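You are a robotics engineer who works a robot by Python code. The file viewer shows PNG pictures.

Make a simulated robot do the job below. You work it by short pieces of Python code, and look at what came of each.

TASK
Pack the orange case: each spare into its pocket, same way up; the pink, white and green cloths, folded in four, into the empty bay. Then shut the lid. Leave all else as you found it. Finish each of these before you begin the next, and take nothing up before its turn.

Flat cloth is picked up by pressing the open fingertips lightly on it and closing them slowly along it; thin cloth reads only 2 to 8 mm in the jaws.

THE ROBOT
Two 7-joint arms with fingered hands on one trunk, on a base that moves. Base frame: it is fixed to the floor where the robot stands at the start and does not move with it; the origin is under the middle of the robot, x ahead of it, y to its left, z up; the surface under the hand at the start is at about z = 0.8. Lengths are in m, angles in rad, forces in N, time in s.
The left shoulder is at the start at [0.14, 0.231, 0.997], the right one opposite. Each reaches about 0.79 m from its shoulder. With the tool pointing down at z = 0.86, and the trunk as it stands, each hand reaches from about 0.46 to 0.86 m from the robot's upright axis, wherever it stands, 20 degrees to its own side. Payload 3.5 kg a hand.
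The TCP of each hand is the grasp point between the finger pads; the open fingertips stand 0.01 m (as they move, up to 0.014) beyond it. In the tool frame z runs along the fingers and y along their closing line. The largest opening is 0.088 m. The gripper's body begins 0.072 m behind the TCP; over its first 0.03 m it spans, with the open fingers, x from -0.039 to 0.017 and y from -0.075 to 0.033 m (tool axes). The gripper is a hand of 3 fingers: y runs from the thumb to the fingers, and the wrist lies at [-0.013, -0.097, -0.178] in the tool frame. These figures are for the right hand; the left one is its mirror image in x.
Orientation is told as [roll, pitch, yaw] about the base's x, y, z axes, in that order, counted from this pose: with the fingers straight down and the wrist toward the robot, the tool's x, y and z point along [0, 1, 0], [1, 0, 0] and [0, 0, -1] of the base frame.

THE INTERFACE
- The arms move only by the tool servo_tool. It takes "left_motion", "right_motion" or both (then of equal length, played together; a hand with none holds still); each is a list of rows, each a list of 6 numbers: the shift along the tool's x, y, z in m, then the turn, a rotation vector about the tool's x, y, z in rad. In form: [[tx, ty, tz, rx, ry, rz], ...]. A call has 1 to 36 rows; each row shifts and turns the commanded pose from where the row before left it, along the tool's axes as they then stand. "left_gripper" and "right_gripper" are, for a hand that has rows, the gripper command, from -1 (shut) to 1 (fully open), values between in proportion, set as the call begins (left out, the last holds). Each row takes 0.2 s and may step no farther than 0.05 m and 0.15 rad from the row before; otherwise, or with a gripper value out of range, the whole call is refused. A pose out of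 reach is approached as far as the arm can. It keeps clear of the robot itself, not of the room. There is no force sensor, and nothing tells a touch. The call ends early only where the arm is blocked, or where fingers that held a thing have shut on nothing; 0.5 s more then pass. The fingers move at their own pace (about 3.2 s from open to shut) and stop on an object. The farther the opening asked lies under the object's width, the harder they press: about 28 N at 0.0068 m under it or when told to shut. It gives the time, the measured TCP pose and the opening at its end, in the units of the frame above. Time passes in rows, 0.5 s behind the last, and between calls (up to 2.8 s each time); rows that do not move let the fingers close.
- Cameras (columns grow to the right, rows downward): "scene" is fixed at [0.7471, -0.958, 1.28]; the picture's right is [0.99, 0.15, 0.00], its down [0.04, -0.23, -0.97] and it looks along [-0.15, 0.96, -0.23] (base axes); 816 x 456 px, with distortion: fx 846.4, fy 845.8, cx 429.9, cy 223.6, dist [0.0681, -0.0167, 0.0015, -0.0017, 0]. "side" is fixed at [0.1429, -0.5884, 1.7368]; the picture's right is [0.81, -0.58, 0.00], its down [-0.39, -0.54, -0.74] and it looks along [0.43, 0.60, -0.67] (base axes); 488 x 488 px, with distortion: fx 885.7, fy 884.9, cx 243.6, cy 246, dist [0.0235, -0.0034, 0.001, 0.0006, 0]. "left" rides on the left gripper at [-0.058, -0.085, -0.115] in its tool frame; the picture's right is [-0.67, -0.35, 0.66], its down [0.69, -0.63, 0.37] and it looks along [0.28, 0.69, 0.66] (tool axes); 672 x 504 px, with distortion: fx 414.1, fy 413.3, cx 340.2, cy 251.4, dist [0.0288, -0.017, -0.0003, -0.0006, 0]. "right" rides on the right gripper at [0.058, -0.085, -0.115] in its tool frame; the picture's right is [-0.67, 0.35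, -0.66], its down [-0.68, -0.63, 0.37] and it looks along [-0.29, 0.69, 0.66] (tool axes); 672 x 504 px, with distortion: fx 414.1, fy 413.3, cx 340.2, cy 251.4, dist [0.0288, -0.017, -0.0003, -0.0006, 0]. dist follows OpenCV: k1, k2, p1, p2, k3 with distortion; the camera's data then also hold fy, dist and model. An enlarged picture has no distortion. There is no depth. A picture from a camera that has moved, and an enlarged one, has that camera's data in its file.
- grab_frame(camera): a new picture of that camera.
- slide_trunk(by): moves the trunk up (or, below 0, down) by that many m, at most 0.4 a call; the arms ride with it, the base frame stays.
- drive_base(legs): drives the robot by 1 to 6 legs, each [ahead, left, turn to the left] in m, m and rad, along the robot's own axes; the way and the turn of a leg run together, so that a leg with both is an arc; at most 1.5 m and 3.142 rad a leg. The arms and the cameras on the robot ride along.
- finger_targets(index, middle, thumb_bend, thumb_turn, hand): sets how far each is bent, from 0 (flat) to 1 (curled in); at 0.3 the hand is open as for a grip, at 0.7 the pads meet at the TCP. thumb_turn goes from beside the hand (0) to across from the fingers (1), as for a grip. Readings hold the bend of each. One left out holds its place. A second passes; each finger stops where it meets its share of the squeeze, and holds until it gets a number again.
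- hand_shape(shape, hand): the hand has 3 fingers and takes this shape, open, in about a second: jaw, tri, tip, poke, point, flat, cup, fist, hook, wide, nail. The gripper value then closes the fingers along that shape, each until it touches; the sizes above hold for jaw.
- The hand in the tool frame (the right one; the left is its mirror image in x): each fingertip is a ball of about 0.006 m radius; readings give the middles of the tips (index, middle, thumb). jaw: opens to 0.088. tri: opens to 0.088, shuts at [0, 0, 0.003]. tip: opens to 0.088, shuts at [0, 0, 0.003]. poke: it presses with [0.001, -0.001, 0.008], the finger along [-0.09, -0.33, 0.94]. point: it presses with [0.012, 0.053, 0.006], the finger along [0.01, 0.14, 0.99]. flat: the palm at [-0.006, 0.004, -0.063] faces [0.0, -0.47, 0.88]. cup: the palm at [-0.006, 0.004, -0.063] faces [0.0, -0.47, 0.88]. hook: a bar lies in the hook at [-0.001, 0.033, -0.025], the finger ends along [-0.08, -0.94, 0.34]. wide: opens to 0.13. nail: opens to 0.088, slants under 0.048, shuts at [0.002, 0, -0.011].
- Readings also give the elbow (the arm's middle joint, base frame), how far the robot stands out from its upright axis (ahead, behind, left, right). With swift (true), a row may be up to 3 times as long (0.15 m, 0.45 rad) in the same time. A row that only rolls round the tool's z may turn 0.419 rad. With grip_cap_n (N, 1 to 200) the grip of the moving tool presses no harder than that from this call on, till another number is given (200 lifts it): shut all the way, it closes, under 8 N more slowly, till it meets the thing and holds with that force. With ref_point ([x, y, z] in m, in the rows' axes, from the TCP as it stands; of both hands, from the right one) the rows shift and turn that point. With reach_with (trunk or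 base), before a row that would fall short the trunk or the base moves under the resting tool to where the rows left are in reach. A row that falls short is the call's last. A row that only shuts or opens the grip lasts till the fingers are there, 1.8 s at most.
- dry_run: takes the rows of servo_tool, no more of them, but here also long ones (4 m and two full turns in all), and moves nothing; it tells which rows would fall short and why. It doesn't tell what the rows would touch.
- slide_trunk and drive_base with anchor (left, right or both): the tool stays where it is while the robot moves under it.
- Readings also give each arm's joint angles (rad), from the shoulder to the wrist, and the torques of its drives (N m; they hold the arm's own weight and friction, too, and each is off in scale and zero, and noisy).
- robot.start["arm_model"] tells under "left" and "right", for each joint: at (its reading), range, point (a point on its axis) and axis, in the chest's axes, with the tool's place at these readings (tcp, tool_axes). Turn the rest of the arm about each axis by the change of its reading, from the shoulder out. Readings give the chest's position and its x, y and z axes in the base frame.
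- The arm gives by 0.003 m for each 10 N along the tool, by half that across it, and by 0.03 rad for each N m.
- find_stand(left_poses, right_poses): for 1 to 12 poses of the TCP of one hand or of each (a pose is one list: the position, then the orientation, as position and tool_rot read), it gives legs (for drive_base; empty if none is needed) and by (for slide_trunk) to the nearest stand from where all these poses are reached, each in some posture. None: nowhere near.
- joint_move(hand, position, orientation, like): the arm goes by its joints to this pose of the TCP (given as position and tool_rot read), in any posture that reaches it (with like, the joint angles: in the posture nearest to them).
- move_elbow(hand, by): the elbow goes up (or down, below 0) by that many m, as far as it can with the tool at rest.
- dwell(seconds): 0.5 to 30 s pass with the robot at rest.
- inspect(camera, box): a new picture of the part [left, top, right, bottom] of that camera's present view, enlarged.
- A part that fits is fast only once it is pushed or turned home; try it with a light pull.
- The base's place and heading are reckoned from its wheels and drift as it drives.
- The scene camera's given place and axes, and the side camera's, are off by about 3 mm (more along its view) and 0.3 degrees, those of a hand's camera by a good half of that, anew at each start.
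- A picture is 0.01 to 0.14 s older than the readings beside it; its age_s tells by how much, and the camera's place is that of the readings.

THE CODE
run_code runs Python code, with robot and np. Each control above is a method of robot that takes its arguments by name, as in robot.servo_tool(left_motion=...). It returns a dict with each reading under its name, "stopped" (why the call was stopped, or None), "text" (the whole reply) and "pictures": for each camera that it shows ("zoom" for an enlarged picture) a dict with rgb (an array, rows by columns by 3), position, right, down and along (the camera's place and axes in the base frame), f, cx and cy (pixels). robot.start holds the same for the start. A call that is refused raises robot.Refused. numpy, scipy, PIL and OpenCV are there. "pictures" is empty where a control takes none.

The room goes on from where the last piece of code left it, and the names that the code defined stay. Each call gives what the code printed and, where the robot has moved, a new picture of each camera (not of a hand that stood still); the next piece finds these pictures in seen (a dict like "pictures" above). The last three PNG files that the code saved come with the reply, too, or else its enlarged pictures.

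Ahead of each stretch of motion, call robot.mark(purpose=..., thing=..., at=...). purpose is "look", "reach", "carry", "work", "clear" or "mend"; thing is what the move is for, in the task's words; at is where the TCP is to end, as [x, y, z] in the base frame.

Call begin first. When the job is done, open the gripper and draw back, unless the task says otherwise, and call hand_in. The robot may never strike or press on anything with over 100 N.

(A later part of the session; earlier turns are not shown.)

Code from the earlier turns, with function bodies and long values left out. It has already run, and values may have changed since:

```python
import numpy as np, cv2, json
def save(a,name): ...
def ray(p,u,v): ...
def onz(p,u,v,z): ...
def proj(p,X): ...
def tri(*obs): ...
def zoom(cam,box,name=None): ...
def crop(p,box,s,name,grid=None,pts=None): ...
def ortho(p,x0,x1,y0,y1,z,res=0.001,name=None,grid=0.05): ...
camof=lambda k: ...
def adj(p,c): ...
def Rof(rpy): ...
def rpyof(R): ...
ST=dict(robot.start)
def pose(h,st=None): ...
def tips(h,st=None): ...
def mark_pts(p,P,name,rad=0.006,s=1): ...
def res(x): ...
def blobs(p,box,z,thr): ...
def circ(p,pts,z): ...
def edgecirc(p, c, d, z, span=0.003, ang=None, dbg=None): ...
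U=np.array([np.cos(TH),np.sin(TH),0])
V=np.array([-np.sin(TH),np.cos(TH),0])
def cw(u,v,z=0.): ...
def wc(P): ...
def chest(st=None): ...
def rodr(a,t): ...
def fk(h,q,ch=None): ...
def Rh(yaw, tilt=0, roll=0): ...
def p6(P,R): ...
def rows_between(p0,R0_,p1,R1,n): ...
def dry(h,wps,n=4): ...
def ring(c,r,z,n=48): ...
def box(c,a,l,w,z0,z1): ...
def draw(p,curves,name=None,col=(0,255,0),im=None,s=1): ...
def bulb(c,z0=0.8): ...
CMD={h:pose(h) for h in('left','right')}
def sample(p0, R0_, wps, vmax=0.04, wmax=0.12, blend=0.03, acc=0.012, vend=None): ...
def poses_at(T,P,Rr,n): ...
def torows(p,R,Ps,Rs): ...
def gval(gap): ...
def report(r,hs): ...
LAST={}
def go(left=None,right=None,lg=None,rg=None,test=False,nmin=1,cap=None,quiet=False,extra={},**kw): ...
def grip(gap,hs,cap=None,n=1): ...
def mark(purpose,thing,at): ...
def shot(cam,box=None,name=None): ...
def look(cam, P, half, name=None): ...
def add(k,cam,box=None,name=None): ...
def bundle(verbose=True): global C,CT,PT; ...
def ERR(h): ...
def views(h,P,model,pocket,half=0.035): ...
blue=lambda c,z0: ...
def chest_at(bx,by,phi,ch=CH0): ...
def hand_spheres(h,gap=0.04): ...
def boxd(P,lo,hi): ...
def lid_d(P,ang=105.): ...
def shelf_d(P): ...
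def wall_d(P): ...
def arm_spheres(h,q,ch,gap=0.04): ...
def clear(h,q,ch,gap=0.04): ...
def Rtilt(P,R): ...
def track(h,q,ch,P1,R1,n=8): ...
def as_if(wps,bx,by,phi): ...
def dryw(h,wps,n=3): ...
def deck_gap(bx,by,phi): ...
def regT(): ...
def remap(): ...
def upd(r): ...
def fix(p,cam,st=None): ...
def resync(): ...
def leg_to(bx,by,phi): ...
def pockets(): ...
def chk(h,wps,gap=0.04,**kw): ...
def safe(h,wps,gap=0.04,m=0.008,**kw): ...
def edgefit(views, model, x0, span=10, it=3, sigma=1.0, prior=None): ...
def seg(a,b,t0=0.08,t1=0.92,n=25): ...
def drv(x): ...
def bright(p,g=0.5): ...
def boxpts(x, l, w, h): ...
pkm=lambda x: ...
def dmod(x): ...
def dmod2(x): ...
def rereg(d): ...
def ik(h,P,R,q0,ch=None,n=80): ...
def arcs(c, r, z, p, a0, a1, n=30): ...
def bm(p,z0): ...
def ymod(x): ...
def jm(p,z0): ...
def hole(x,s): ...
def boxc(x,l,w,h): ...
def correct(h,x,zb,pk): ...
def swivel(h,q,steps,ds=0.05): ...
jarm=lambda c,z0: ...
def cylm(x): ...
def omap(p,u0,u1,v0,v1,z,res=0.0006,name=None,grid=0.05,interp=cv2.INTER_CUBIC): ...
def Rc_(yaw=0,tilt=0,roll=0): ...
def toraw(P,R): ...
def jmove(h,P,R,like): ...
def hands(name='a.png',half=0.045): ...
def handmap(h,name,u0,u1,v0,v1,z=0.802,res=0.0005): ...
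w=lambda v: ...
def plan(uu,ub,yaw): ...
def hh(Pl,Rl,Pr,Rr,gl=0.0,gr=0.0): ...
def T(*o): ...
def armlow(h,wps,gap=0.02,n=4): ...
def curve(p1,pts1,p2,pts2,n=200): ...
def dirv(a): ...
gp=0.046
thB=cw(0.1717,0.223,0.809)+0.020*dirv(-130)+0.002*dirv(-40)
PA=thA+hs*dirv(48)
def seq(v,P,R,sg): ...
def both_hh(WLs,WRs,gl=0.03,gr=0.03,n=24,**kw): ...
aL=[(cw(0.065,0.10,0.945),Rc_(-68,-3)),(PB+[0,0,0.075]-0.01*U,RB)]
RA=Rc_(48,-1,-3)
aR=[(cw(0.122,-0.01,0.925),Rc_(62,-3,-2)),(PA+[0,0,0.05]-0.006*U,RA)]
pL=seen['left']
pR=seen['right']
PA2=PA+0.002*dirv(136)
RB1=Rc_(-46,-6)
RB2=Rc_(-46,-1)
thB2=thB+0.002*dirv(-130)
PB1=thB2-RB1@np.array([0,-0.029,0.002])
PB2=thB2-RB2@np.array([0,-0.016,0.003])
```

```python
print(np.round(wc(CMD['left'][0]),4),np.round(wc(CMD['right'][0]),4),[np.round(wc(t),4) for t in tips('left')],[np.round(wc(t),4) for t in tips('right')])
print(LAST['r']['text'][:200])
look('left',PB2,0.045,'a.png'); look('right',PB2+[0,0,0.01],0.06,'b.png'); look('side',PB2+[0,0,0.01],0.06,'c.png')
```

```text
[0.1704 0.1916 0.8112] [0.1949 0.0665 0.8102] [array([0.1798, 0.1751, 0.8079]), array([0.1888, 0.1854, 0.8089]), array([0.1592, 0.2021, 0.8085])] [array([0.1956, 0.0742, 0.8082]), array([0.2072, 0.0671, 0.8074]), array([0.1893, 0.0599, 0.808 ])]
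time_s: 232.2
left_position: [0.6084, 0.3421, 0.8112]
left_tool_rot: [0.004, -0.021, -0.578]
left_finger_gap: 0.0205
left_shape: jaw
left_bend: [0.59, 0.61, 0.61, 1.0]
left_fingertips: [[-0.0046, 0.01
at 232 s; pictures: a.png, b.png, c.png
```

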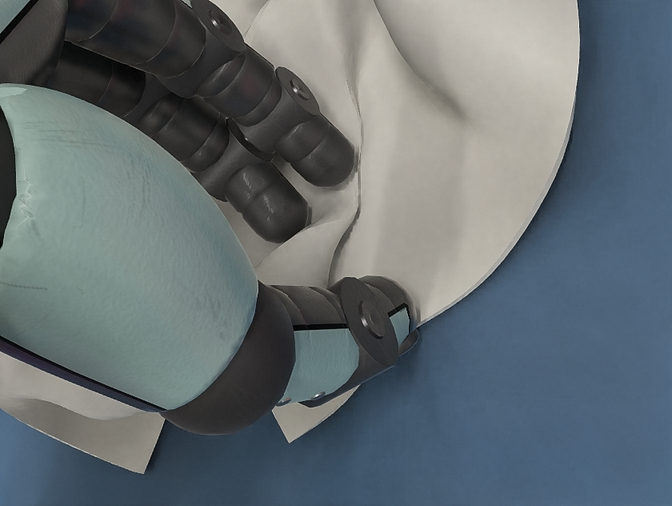

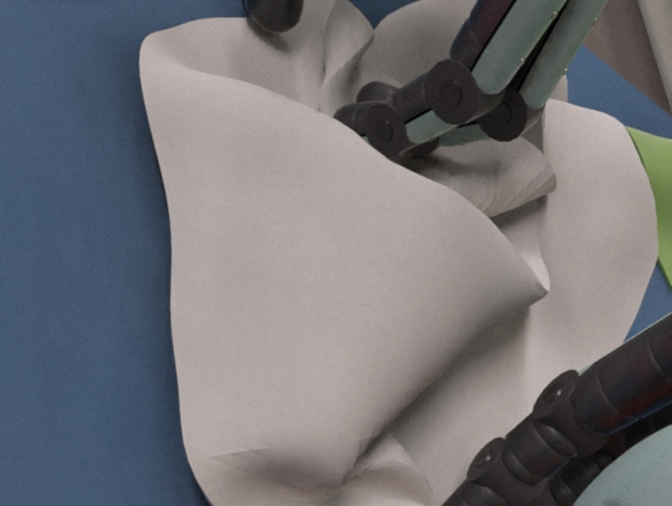

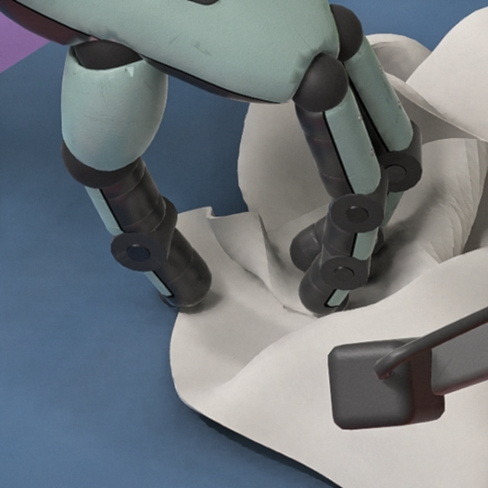

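```python
Pl,Rl=CMD['left']; Pr,Rr=CMD['right']
Pl=Pl.copy(); Pl[2]=0.8096; Pr=Pr.copy(); Pr[2]=0.8096
go(left=[(Pl,Rl)],right=[(Pr,Rr)],lg=0,rg=0,cap=7,nmin=9)
print(ST['left_fingertips'],ST['right_fingertips'])
look('left',PB2,0.045,'a.png'); look('right',PA2,0.05,'b.png'); look('side',PB2+[0,0,0.01],0.06,'c.png')
```

```text
left [0.6058 0.3456 0.8109] rpy [  0.2  -1.3 -33.2] err mm [ 0.2 -0.5  1.3] gap 0.0201 q [ 1.53  0.98 -0.9   1.43  1.79 -1.26  0.28]
right [0.6575 0.2293 0.8099] rpy [-3.  -1.  61.1] err mm [-0.1 -0.5  0.3] gap 0.0062 q [ 1.72  0.52 -0.96  1.09  1.58 -1.27  0.38]
[[-0.0049, 0.0157, 0.0035], [0.0091, 0.0148, 0.0029], [-0.0008, -0.0154, 0.0024]] [[0.0035, 0.0036, 0.0031], [-0.0097, 0.0059, 0.0021], [-0.0001, -0.0082, 0.0014]]
at 239 s; pictures: scene, side, a.png, b.png, c.png
```

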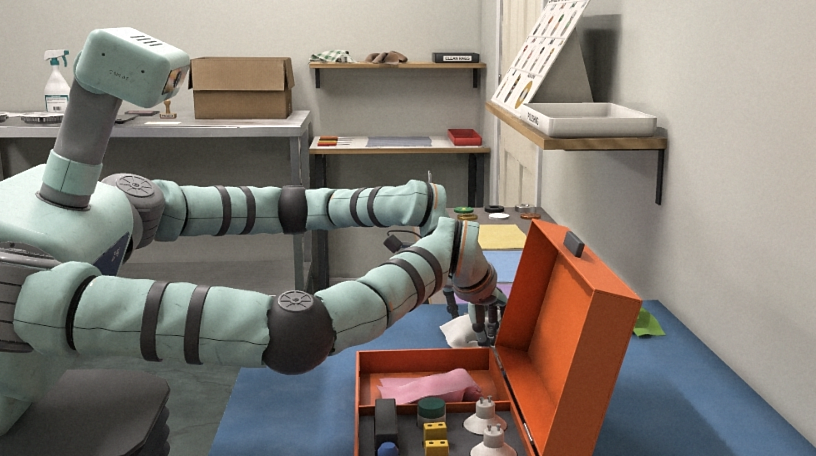

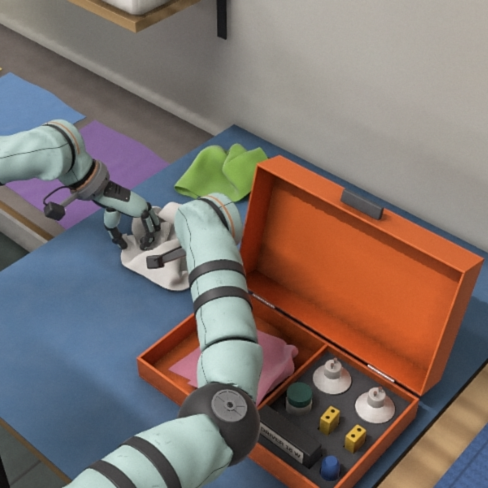

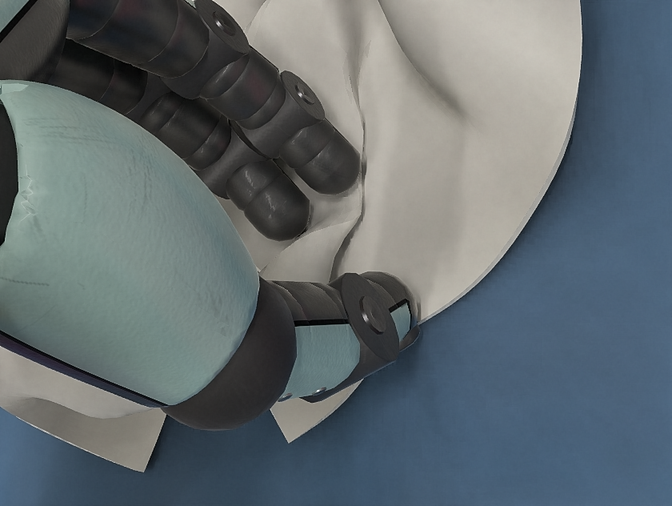

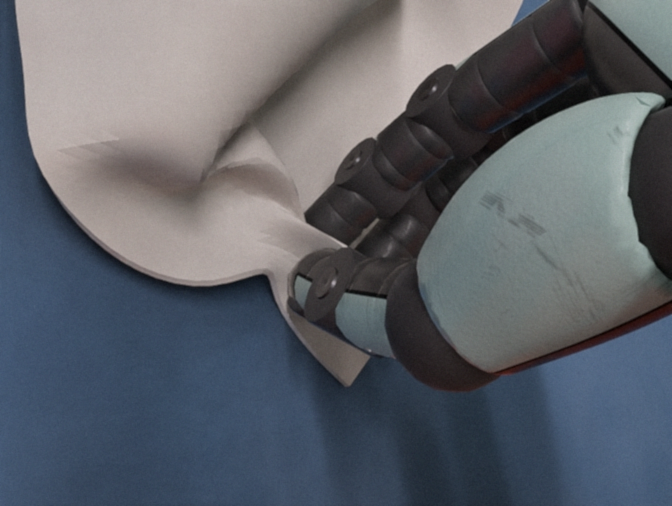

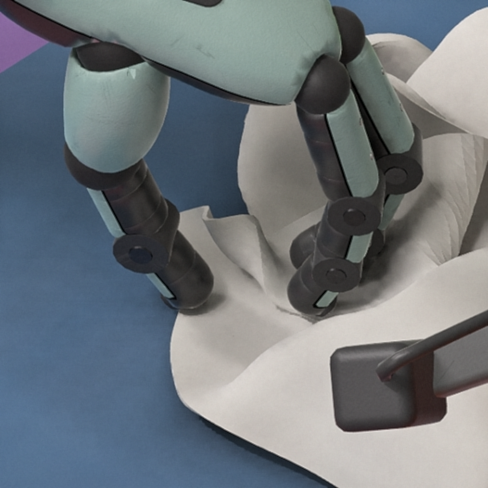

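```python
Pl,Rl=CMD['left']
go(left=[(Pl+[0,0,0.0014],Rl)],lg=0,cap=9,nmin=4)
print(ST['left_fingertips'],ST['time_s'])
look('left',PB2,0.045,'a.png'); look('side',PB2+[0,0,0.01],0.06,'c.png')
```

```text
left [0.6058 0.3455 0.8114] rpy [  0.2  -1.3 -33.2] err mm [ 0.2 -0.6  0.4] gap 0.0164 q [ 1.53  0.98 -0.9   1.43  1.79 -1.26  0.28]
[[-0.0049, 0.0157, 0.0035], [0.0086, 0.015, 0.0037], [-0.0004, -0.0152, 0.0028]] 240.1
at 240 s; pictures: scene, left, side, a.png, c.png
```

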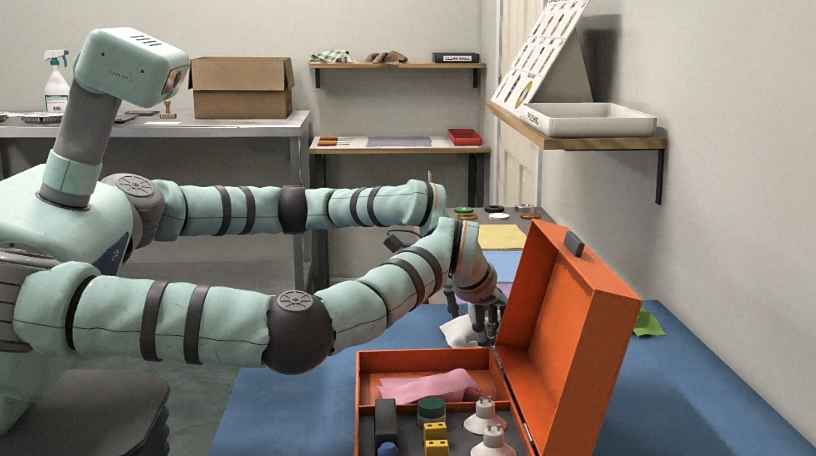

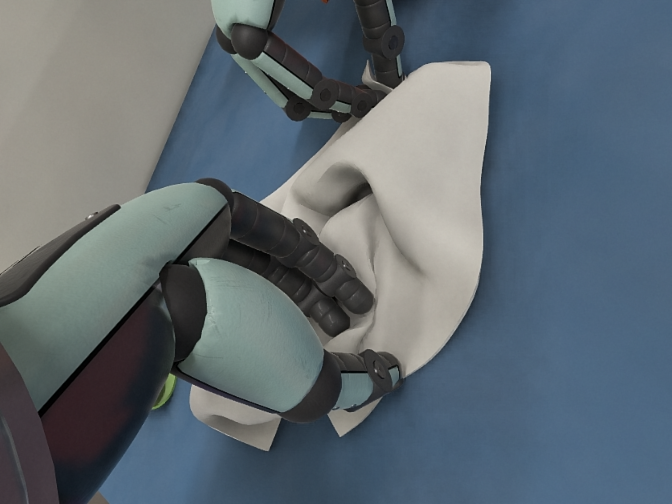

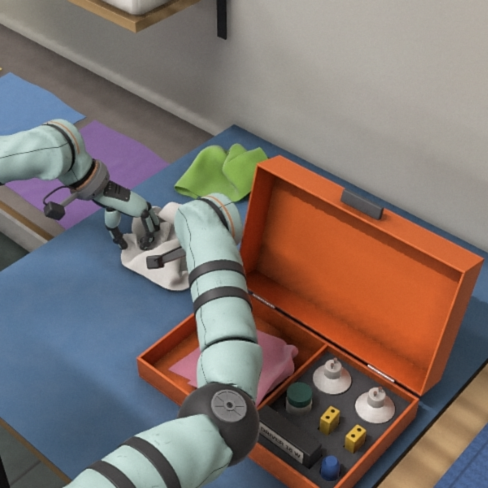

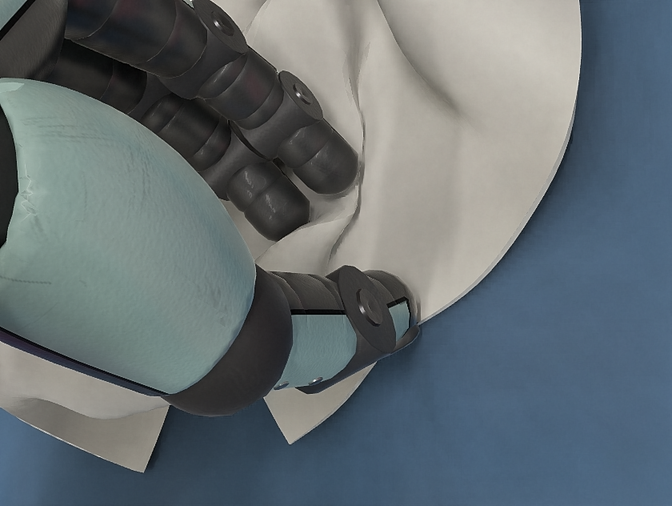

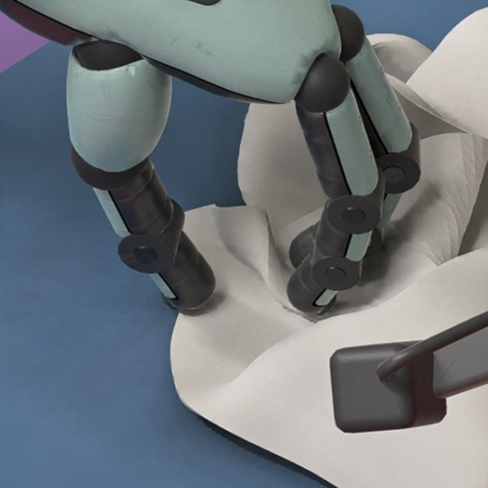

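```python
Pl,Rl=CMD['left']
try:
    go(left=[(Pl+[0,0,0.0004],Rl)],lg=0.004,cap=16,nmin=4)
except RuntimeError as e: print(e)
print(ST['left_fingertips'],ST['time_s'])
look('left',PB2,0.045,'a.png'); look('side',PB2+[0,0,0.01],0.06,'c.png')
```

```text
left [0.6067 0.3459 0.8113] rpy [  0.2  -1.3 -33.1] err mm [ 1.1 -0.2 -0.1] gap 0.0183 q [ 1.53  0.97 -0.9   1.43  1.79 -1.26  0.29]
[[-0.0049, 0.0157, 0.0035], [0.0089, 0.0154, 0.0026], [-0.0004, -0.0152, 0.0028]] 246.2
at 246 s; pictures: scene, side, a.png, c.png
```

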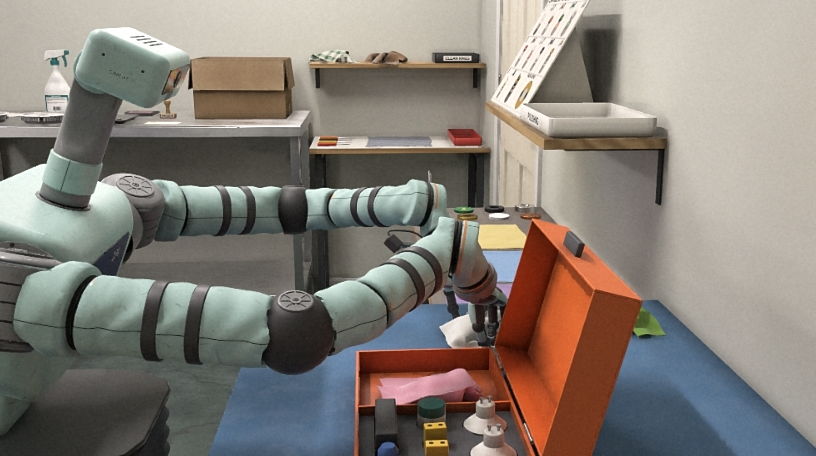

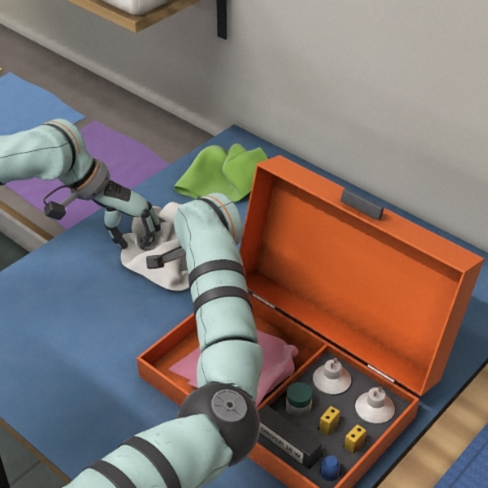

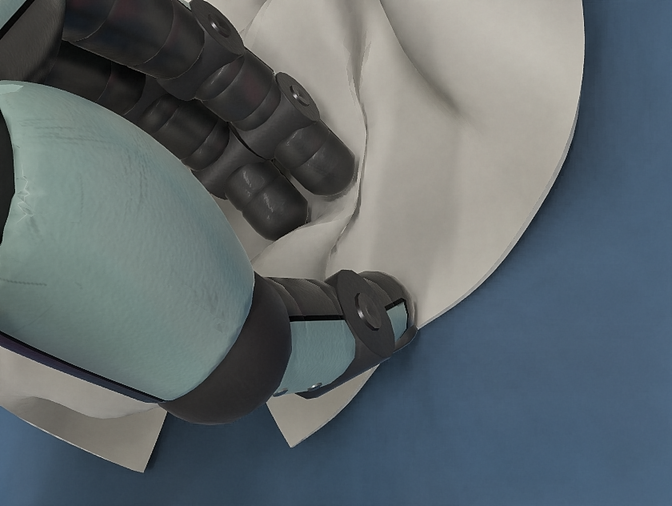

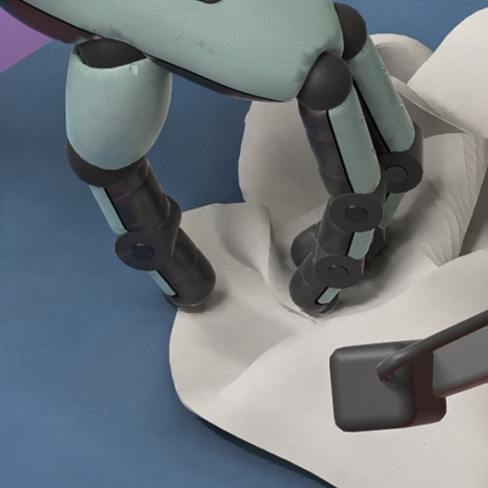

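```python
Pl,Rl=CMD['left']
th=tips('left')[2].copy()
thn=th+0.007*dirv(-44); thn[2]=0.8074
RB3=Rc_(-46,-3)
PB3=thn-RB3@np.array([0,-0.023,0.0025])
print(np.round(wc(PB3),4))
mark('mend','white cloth',PB3)
go(left=[(Pl+[0,0,0.009],Rl,0.008),(PB3+[0,0,0.009],RB3,0.008),(PB3,RB3,0.005)],lg=0.034,cap=15,blend=0.003,nmin=6)
print([np.round(wc(t),4) for t in tips('left')])
look('left',PB3,0.045,'a.png'); look('side',PB3+[0,0,0.01],0.06,'c.png')
```

```text
[0.1815 0.1805 0.8111]
left [0.619  0.3373 0.8117] rpy [ -0.1  -3.  -33.2] err mm [ 0.  -0.5  0.6] gap 0.035 q [ 1.54  0.93 -0.88  1.38  1.77 -1.23  0.26]
[array([0.1944, 0.16  , 0.8101]), array([0.2043, 0.1694, 0.8096]), array([0.1654, 0.1959, 0.8078])]
at 248 s; pictures: scene, left, side, a.png, c.png
```

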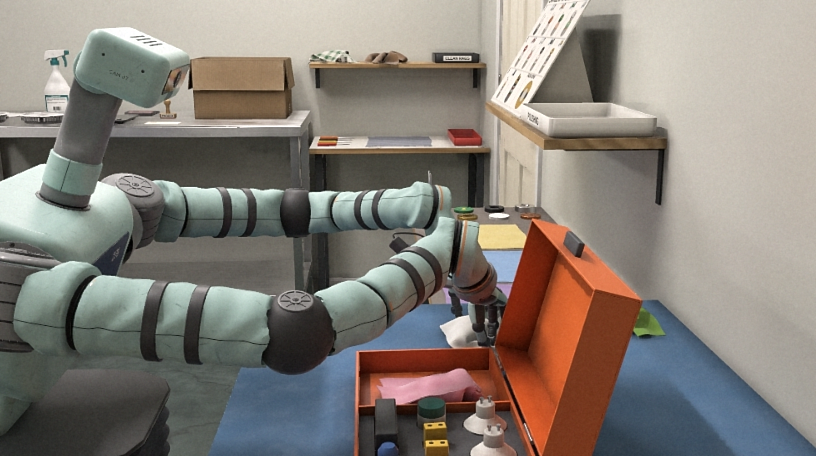

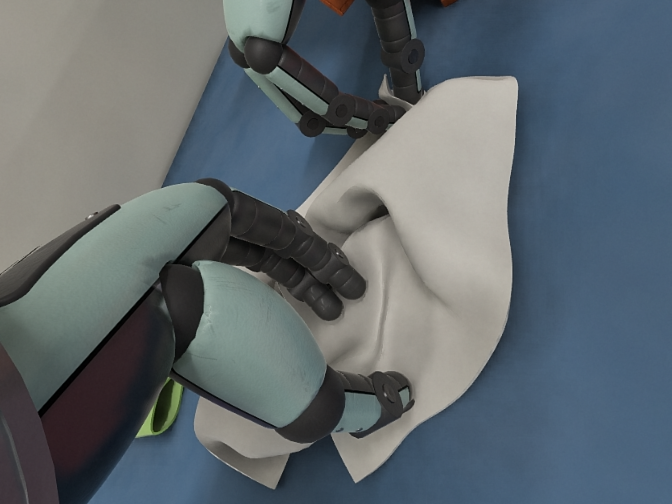

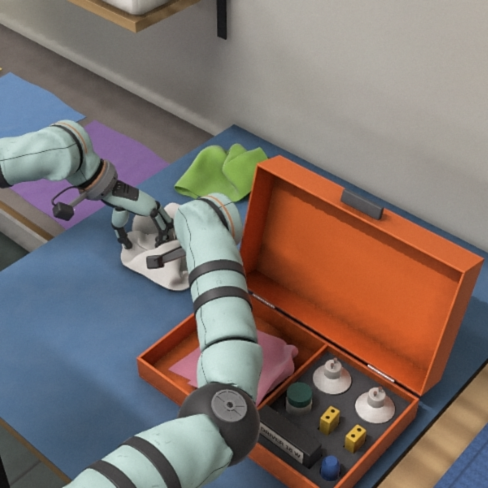

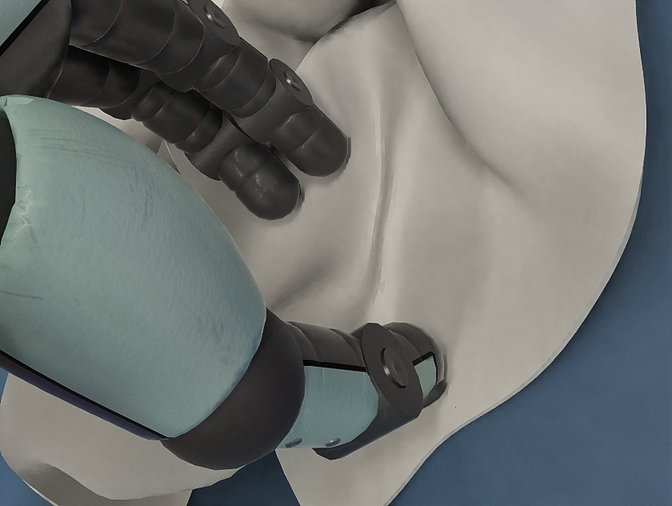

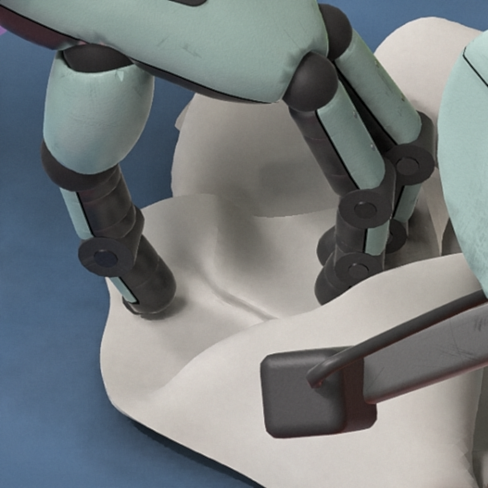

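```python
PB4=PB3-0.007*dirv(-46); PB4[2]=0.8104
try:
    go(left=[(PB4,Rc_(-46,-1))],lg=0.0,cap=10,nmin=7)
except RuntimeError as e: print(e)
print(ST['left_fingertips'],ST['time_s'])
look('left',PB4,0.045,'a.png'); look('side',PB4+[0,0,0.01],0.06,'c.png')
```

```text
left [0.6143 0.3406 0.8124] rpy [  0.1  -1.3 -33.3] err mm [ 1.2 -1.   2. ] gap 0.0 q [ 1.55  0.94 -0.9   1.39  1.79 -1.26  0.27]
[[-0.0065, 0.0084, 0.0037], [0.0103, 0.0052, 0.004], [-0.0005, -0.0074, 0.0028]] 249.8
at 250 s; pictures: scene, left, side, a.png, c.png
```

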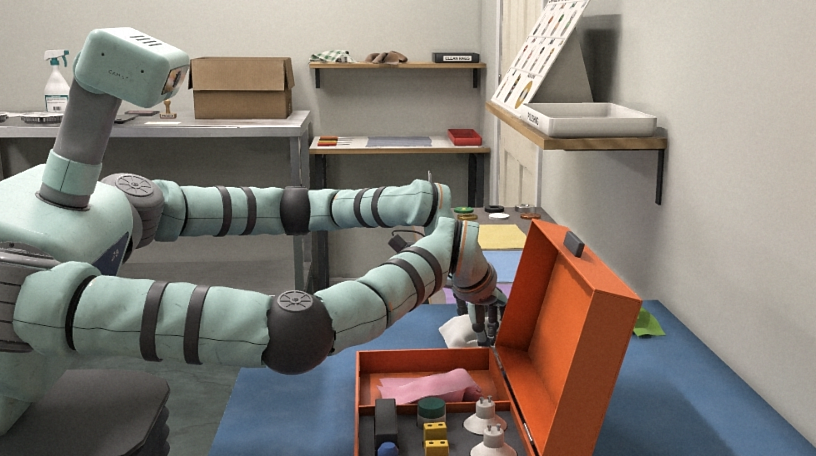

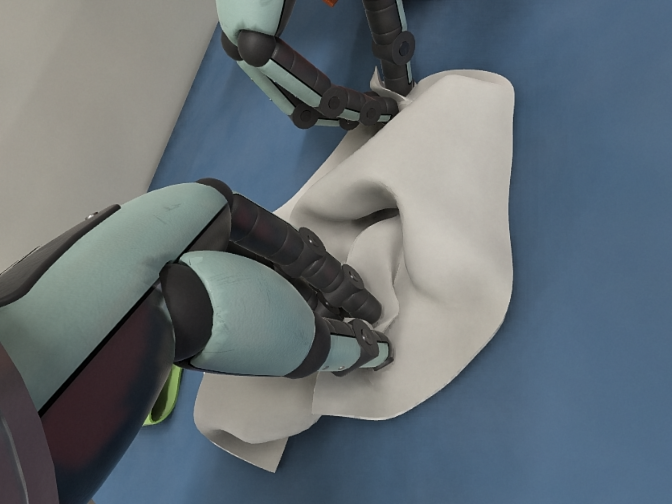

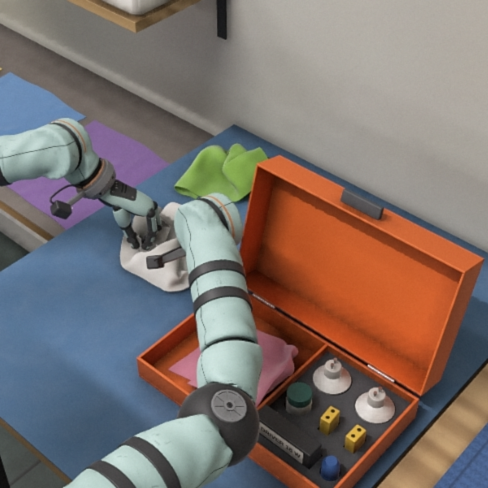

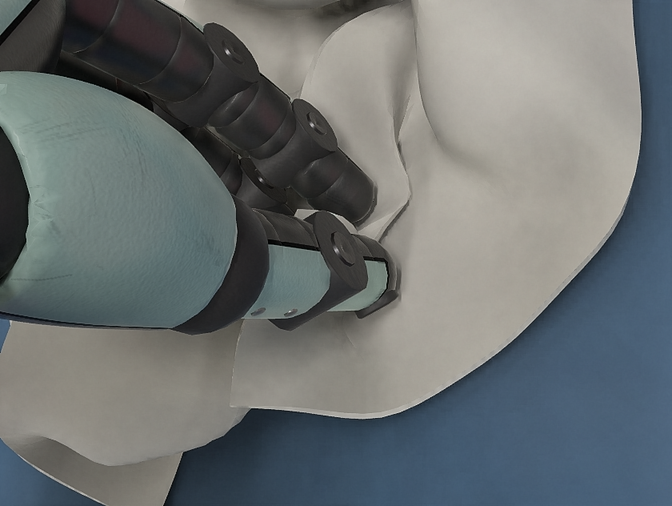

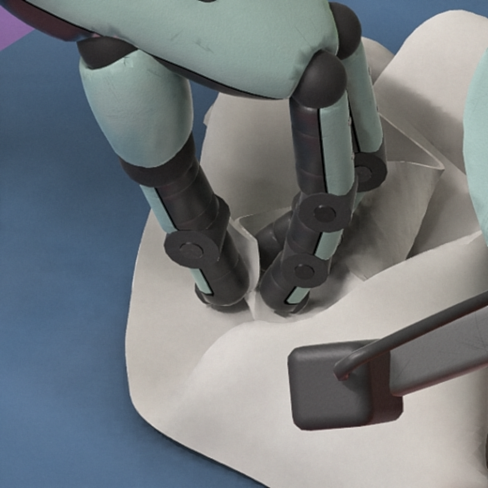

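```python
Pl,Rl=CMD['left']; Pr,Rr=CMD['right']
mark('work','white cloth',cw(-0.02,0.267,1.05))
L1=[(Pl+[0,0,0.025]-0.003*U,Rl,0.008),(cw(0.155,0.205,0.885),Rc_(-36,-4),0.016)]
R1=[(Pr+[0,0,0.025]-0.004*U,Rr,0.008),(cw(0.165,0.062,0.885),Rc_(36,-4,-2),0.016)]
chk('right',[w[:2] for w in R1],gap=0.01)
go(left=L1,right=R1,cap=7,blend=0.01,acc=0.006)
look('left',CMD['left'][0],0.06,'a.png'); look('right',CMD['right'][0],0.06,'b.png'); look('side',cw(0.18,0.14,0.85),0.14,'c.png')
```

```text
right lid (np.float64(0.028), 'sphere', 13, 'row', 0) shelf 0.285 lowest arm 0.884 ikerr 0.000 [ 1.79  0.65 -0.96  1.38  1.54 -1.44  0.87]
left [0.5886 0.3558 0.8839] rpy [  0.   -3.7 -23.1] err mm [ 1.   0.1 -1.1] gap 0.0 q [ 1.62  1.11 -0.89  1.59  1.77 -1.33  0.61]
right [0.6297 0.2183 0.8845] rpy [-1.9 -3.7 49.2] err mm [ 0.2 -0.3 -0.5] gap 0.0062 q [ 1.81  0.66 -0.98  1.37  1.55 -1.43  0.87]
at 253 s; pictures: scene, right, left, side, a.png, b.png, c.png
```

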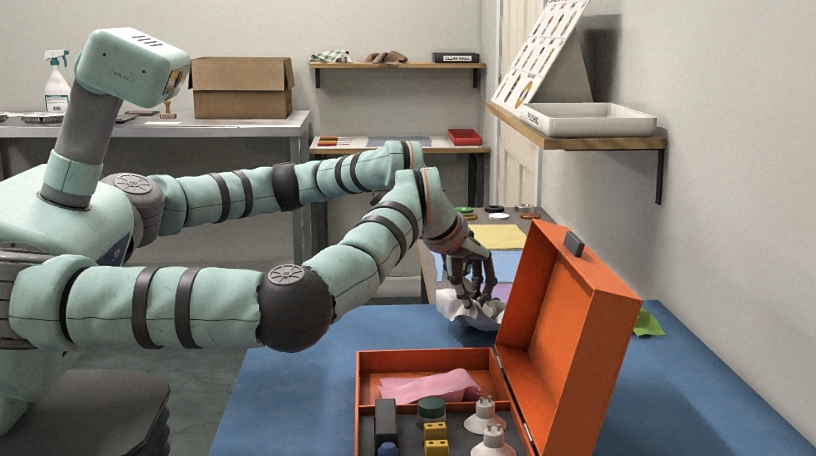

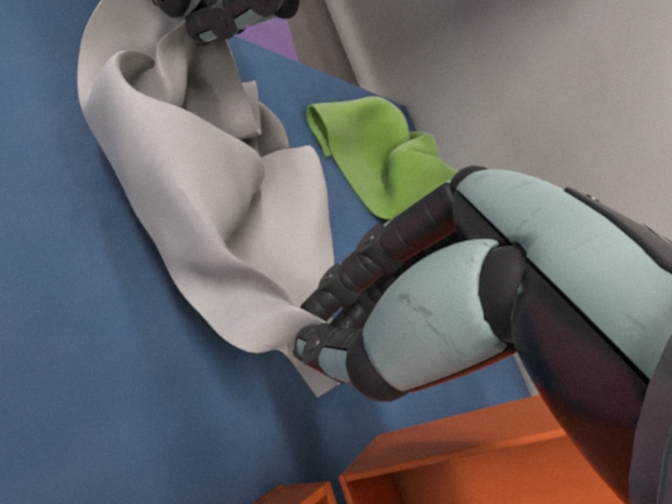

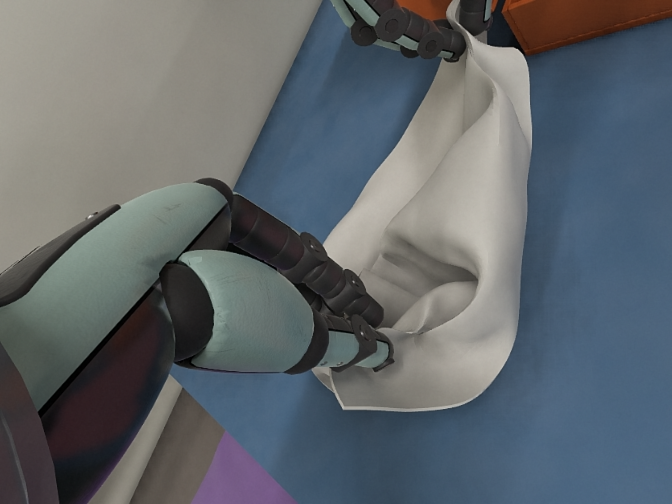

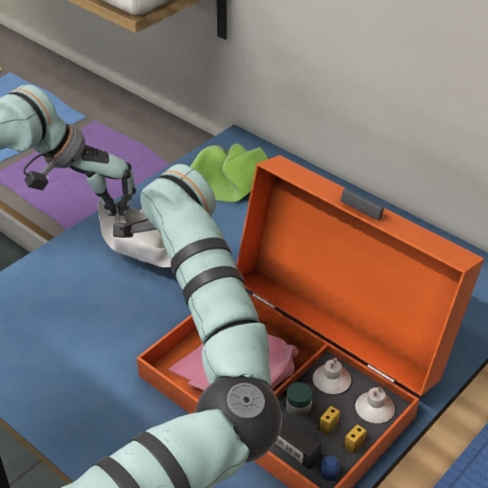

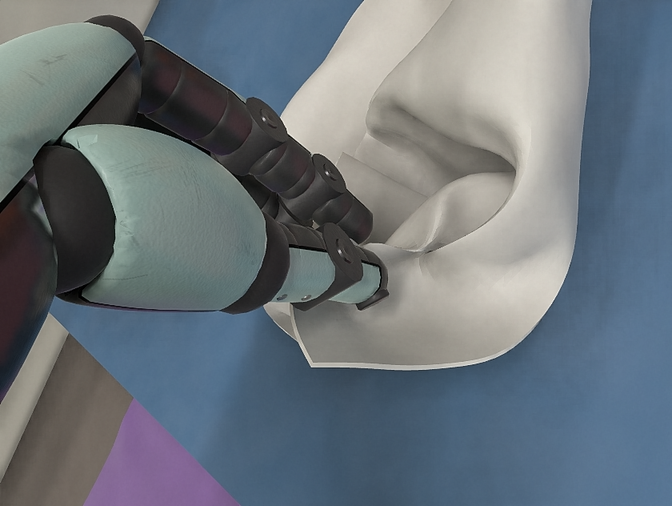

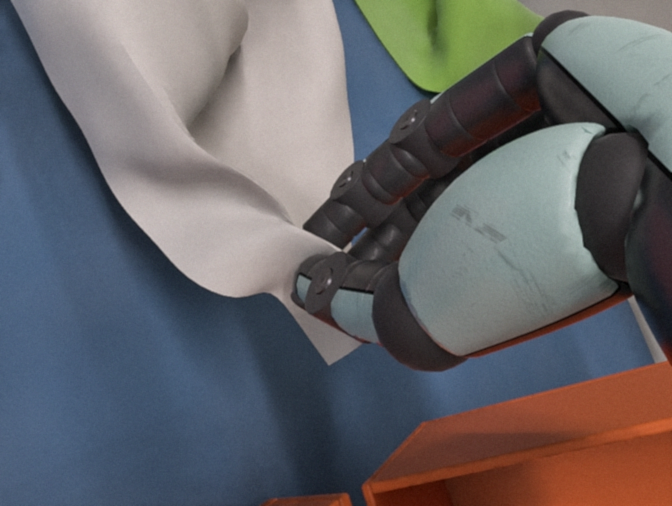

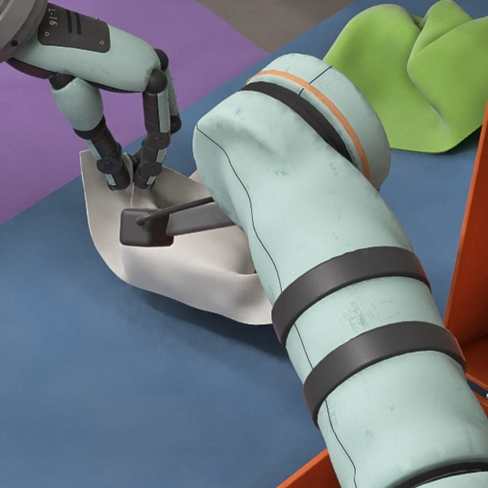

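```python
L1=[(cw(0.10,0.245,0.97),Rc_(-15,-12),0.028),(cw(0.005,0.262,1.055),Rc_(0,-20),0.028)]
R1=[(cw(0.105,0.052,0.97),Rc_(15,-12),0.028),(cw(0.005,0.048,1.055),Rc_(0,-20),0.028)]
print(go(left=L1,right=R1,test=True)['text'][:100]); print(min(both_hh([w[:2] for w in L1],[w[:2] for w in R1],0,0)))
mark('work','white cloth',L1[-1][0])
go(left=L1,right=R1,cap=7,blend=0.04,acc=0.007,wmax=0.09)
p2=look('side',cw(0.01,0.155,0.94),0.17,'a.png')
p3=look('scene',cw(0.01,0.155,0.94),0.17,'b.png')
```

```text
11 rows: every row is in reach
every row is in reach
left fingertips at the last pose, as now bent (base frame): [[0.441, 0.371, 1.
0.046
left [0.4289 0.3773 1.0539] rpy [ -0.2 -20.   13.1] err mm [ 0.3 -0.2 -1.1] gap 0.0 q [ 2.01  1.57 -0.86  2.28  1.88 -1.86  1.8 ]
right [0.4757 0.1689 1.0538] rpy [  0.1 -20.1  12.8] err mm [-1.  -0.1 -1.2] gap 0.0068 q [ 2.41  0.86 -1.22  2.    1.93 -2.15  2.37]
at 257 s; pictures: scene, right, left, side, a.png, b.png
```

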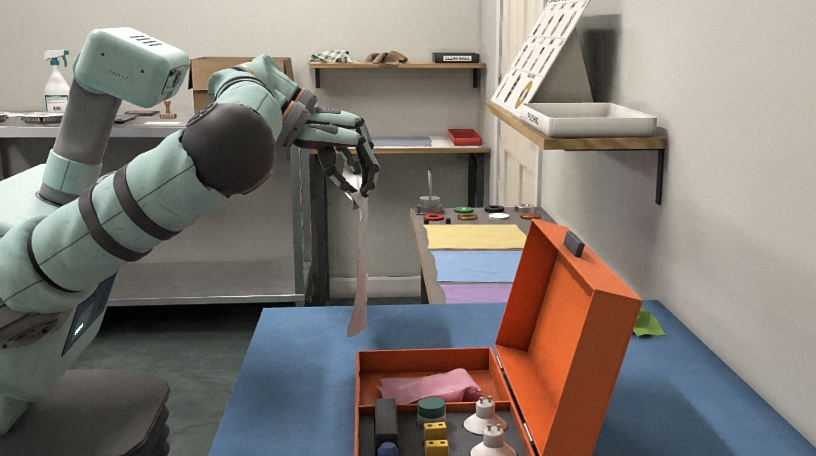

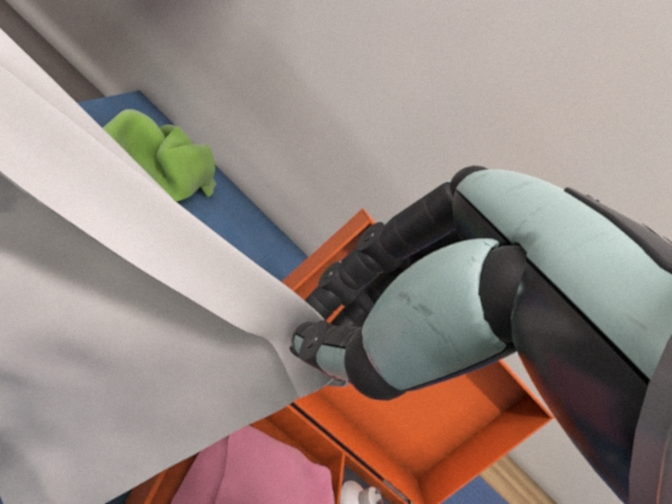

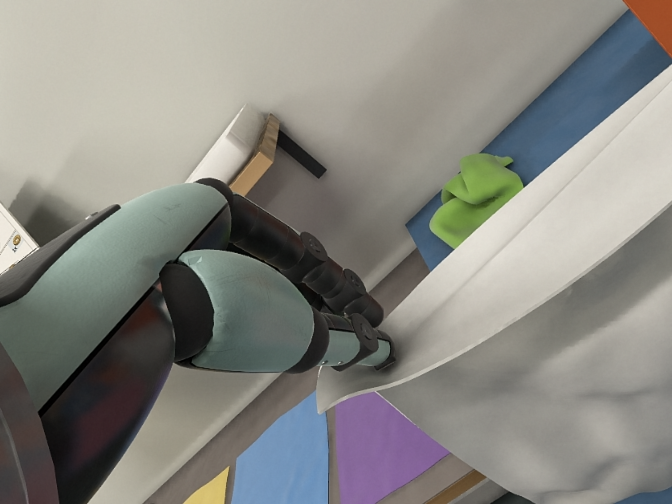

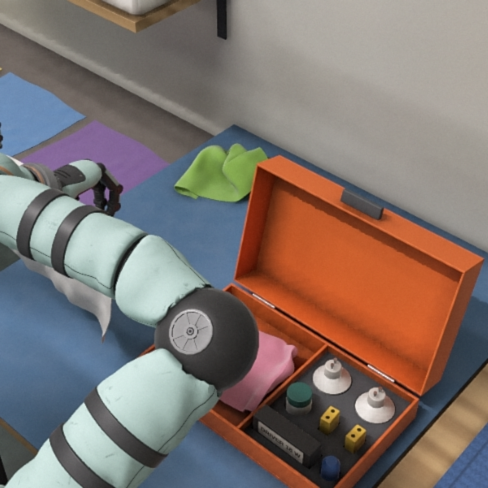

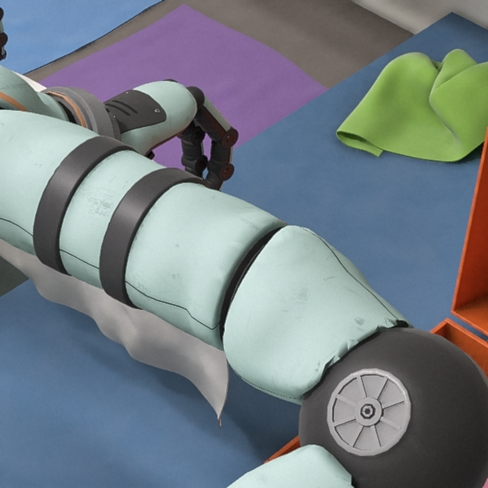

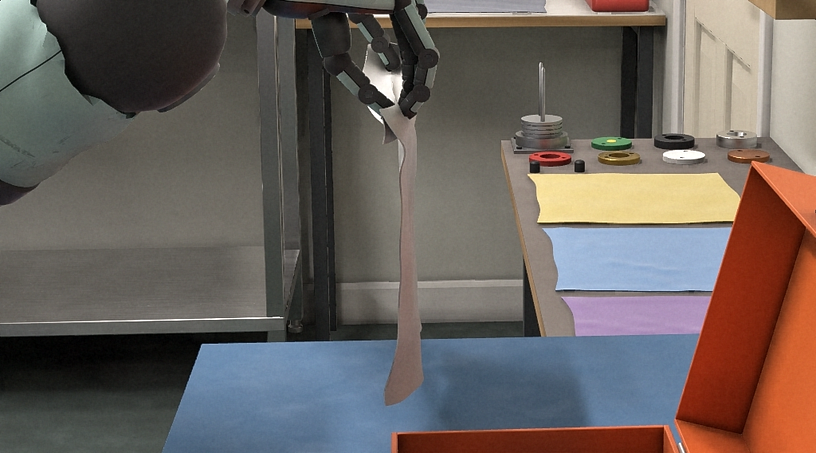

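```python
print('bottom right',T((p2,220,425),(p3,387,404)))
def onu(p,a,b,u):
    o=np.array(p['position']); d=ray(p,a,b); d=d[1] if isinstance(d,tuple) else d
    t=(u-wc(o)[0])/(d@U); return np.round(wc(o+t*d),4)
def onv(p,a,b,v):
    o=np.array(p['position']); d=ray(p,a,b); d=d[1] if isinstance(d,tuple) else d
    t=(v-wc(o)[1])/(d@V); return np.round(wc(o+t*d),4)
for a in [(170,375),(130,352),(90,318),(45,297),(0,258)]: print(a,onu(p2,*a,0.005))
print('scene',onv(p3,421,325,0.28),onv(p3,385,143,0.03),onv(p3,398,108,0.048),onv(p3,367,45,0.28))
pL=seen['left']; pR=seen['right']
print('cornerB',T((pL,318,413),(p3,367,45)),T((pL,318,413),(p3,366,80)))
print([np.round(wc(t),4) for t in tips('left')],[np.round(wc(t),4) for t in tips('right')])
look('scene',cw(0.0,0.15,1.04),0.05,'a.png'); look('left',CMD['left'][0],0.05,'b.png'); look('right',CMD['right'][0],0.05,'c.png')
```

```text
bottom right (array([-0.0041,  0.0448,  0.8433]), array([0.0021, 0.0021]))
(170, 375) [0.005  0.1061 0.8469]
(130, 352) [0.005  0.1515 0.8398]
(90, 318) [0.005  0.1959 0.8459]
(45, 297) [0.005  0.253  0.8314]
(0, 258) [0.005  0.3065 0.8395]
scene [0.0196 0.28   0.8219] [-0.0029  0.03    1.0326] [0.0061 0.048  1.0528] [-0.0198  0.28    1.0592]
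cornerB (array([-0.02  ,  0.2773,  1.0591]), array([0.0007, 0.0007])) (array([-0.0152,  0.2848,  1.0398]), array([0.0116, 0.0116]))
[array([0.013 , 0.2567, 1.0529]), array([0.0108, 0.2705, 1.0504]), array([5.000e-04, 2.604e-01, 1.049e+00])] [array([0.009 , 0.0534, 1.0534]), array([0.0102, 0.0384, 1.0538]), array([-0.0037,  0.0508,  1.0504])]
at 258 s; pictures: a.png, b.png, c.png
```

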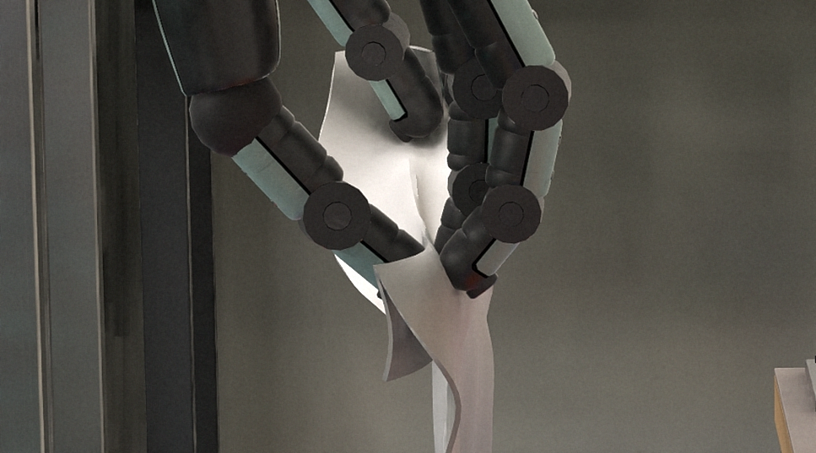

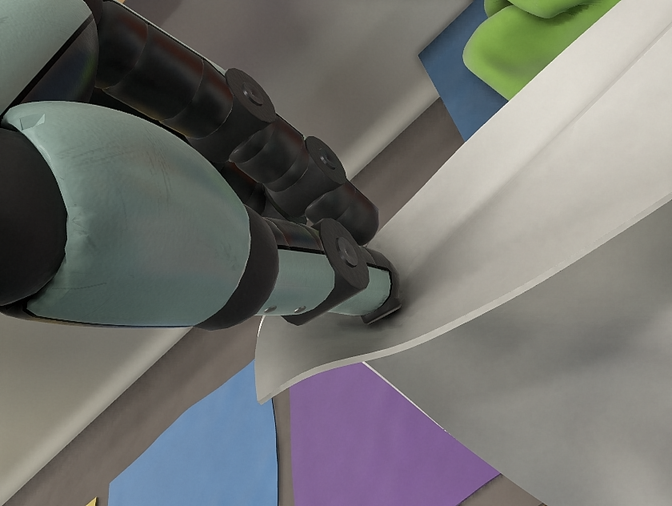

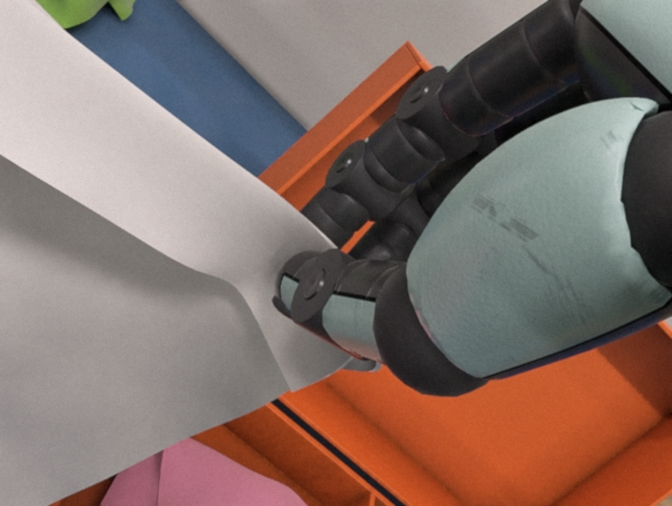

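```python
pth=[(0.028,1.013,-18,0.018),(0.075,0.984,-15,0.022),(0.12,0.943,-11,0.022),(0.155,0.905,-8,0.018)]
L1=[(cw(u,0.263,z+0.012),Rc_(0,t),s) for u,z,t,s in pth]
R1=[(cw(u,0.047,z),Rc_(0,t),s) for u,z,t,s in pth]
chk('right',[w[:2] for w in R1],gap=0.01)
assert 'every row is in reach' in go(left=L1,right=R1,test=True)['text']
mark('work','white cloth',R1[-1][0])
go(left=L1,right=R1,cap=7,blend=0.02,acc=0.007)
p2=look('side',cw(0.1,0.155,0.83),0.17,'a.png')
handmap('left','b.png',-0.03,0.25,0.0,0.32,z=0.802,res=0.0005)
handmap('right','c.png',-0.03,0.25,0.0,0.32,z=0.802,res=0.0005)
```

```text
right lid (np.float64(0.038), 'sphere', 6, 'row', 6) shelf 0.303 lowest arm 0.945 ikerr 0.000 [ 2.03  0.69 -1.28  1.51  1.5  -1.69  1.82]
12 rows: every row is in reach
left [0.5747 0.4109 0.9175] rpy [-0.3 -7.9 13.2] err mm [ 0.2 -1.3  0.5] gap 0.0 q [ 1.71  1.23 -0.98  1.78  1.53 -1.58  1.45]
right [0.6224 0.2024 0.9051] rpy [ 0.3 -8.1 12.7] err mm [-0.7  0.6  0.1] gap 0.0068 q [ 1.98  0.68 -1.2   1.52  1.48 -1.75  1.83]
at 261 s; pictures: scene, right, left, side, a.png, b.png, c.png
```

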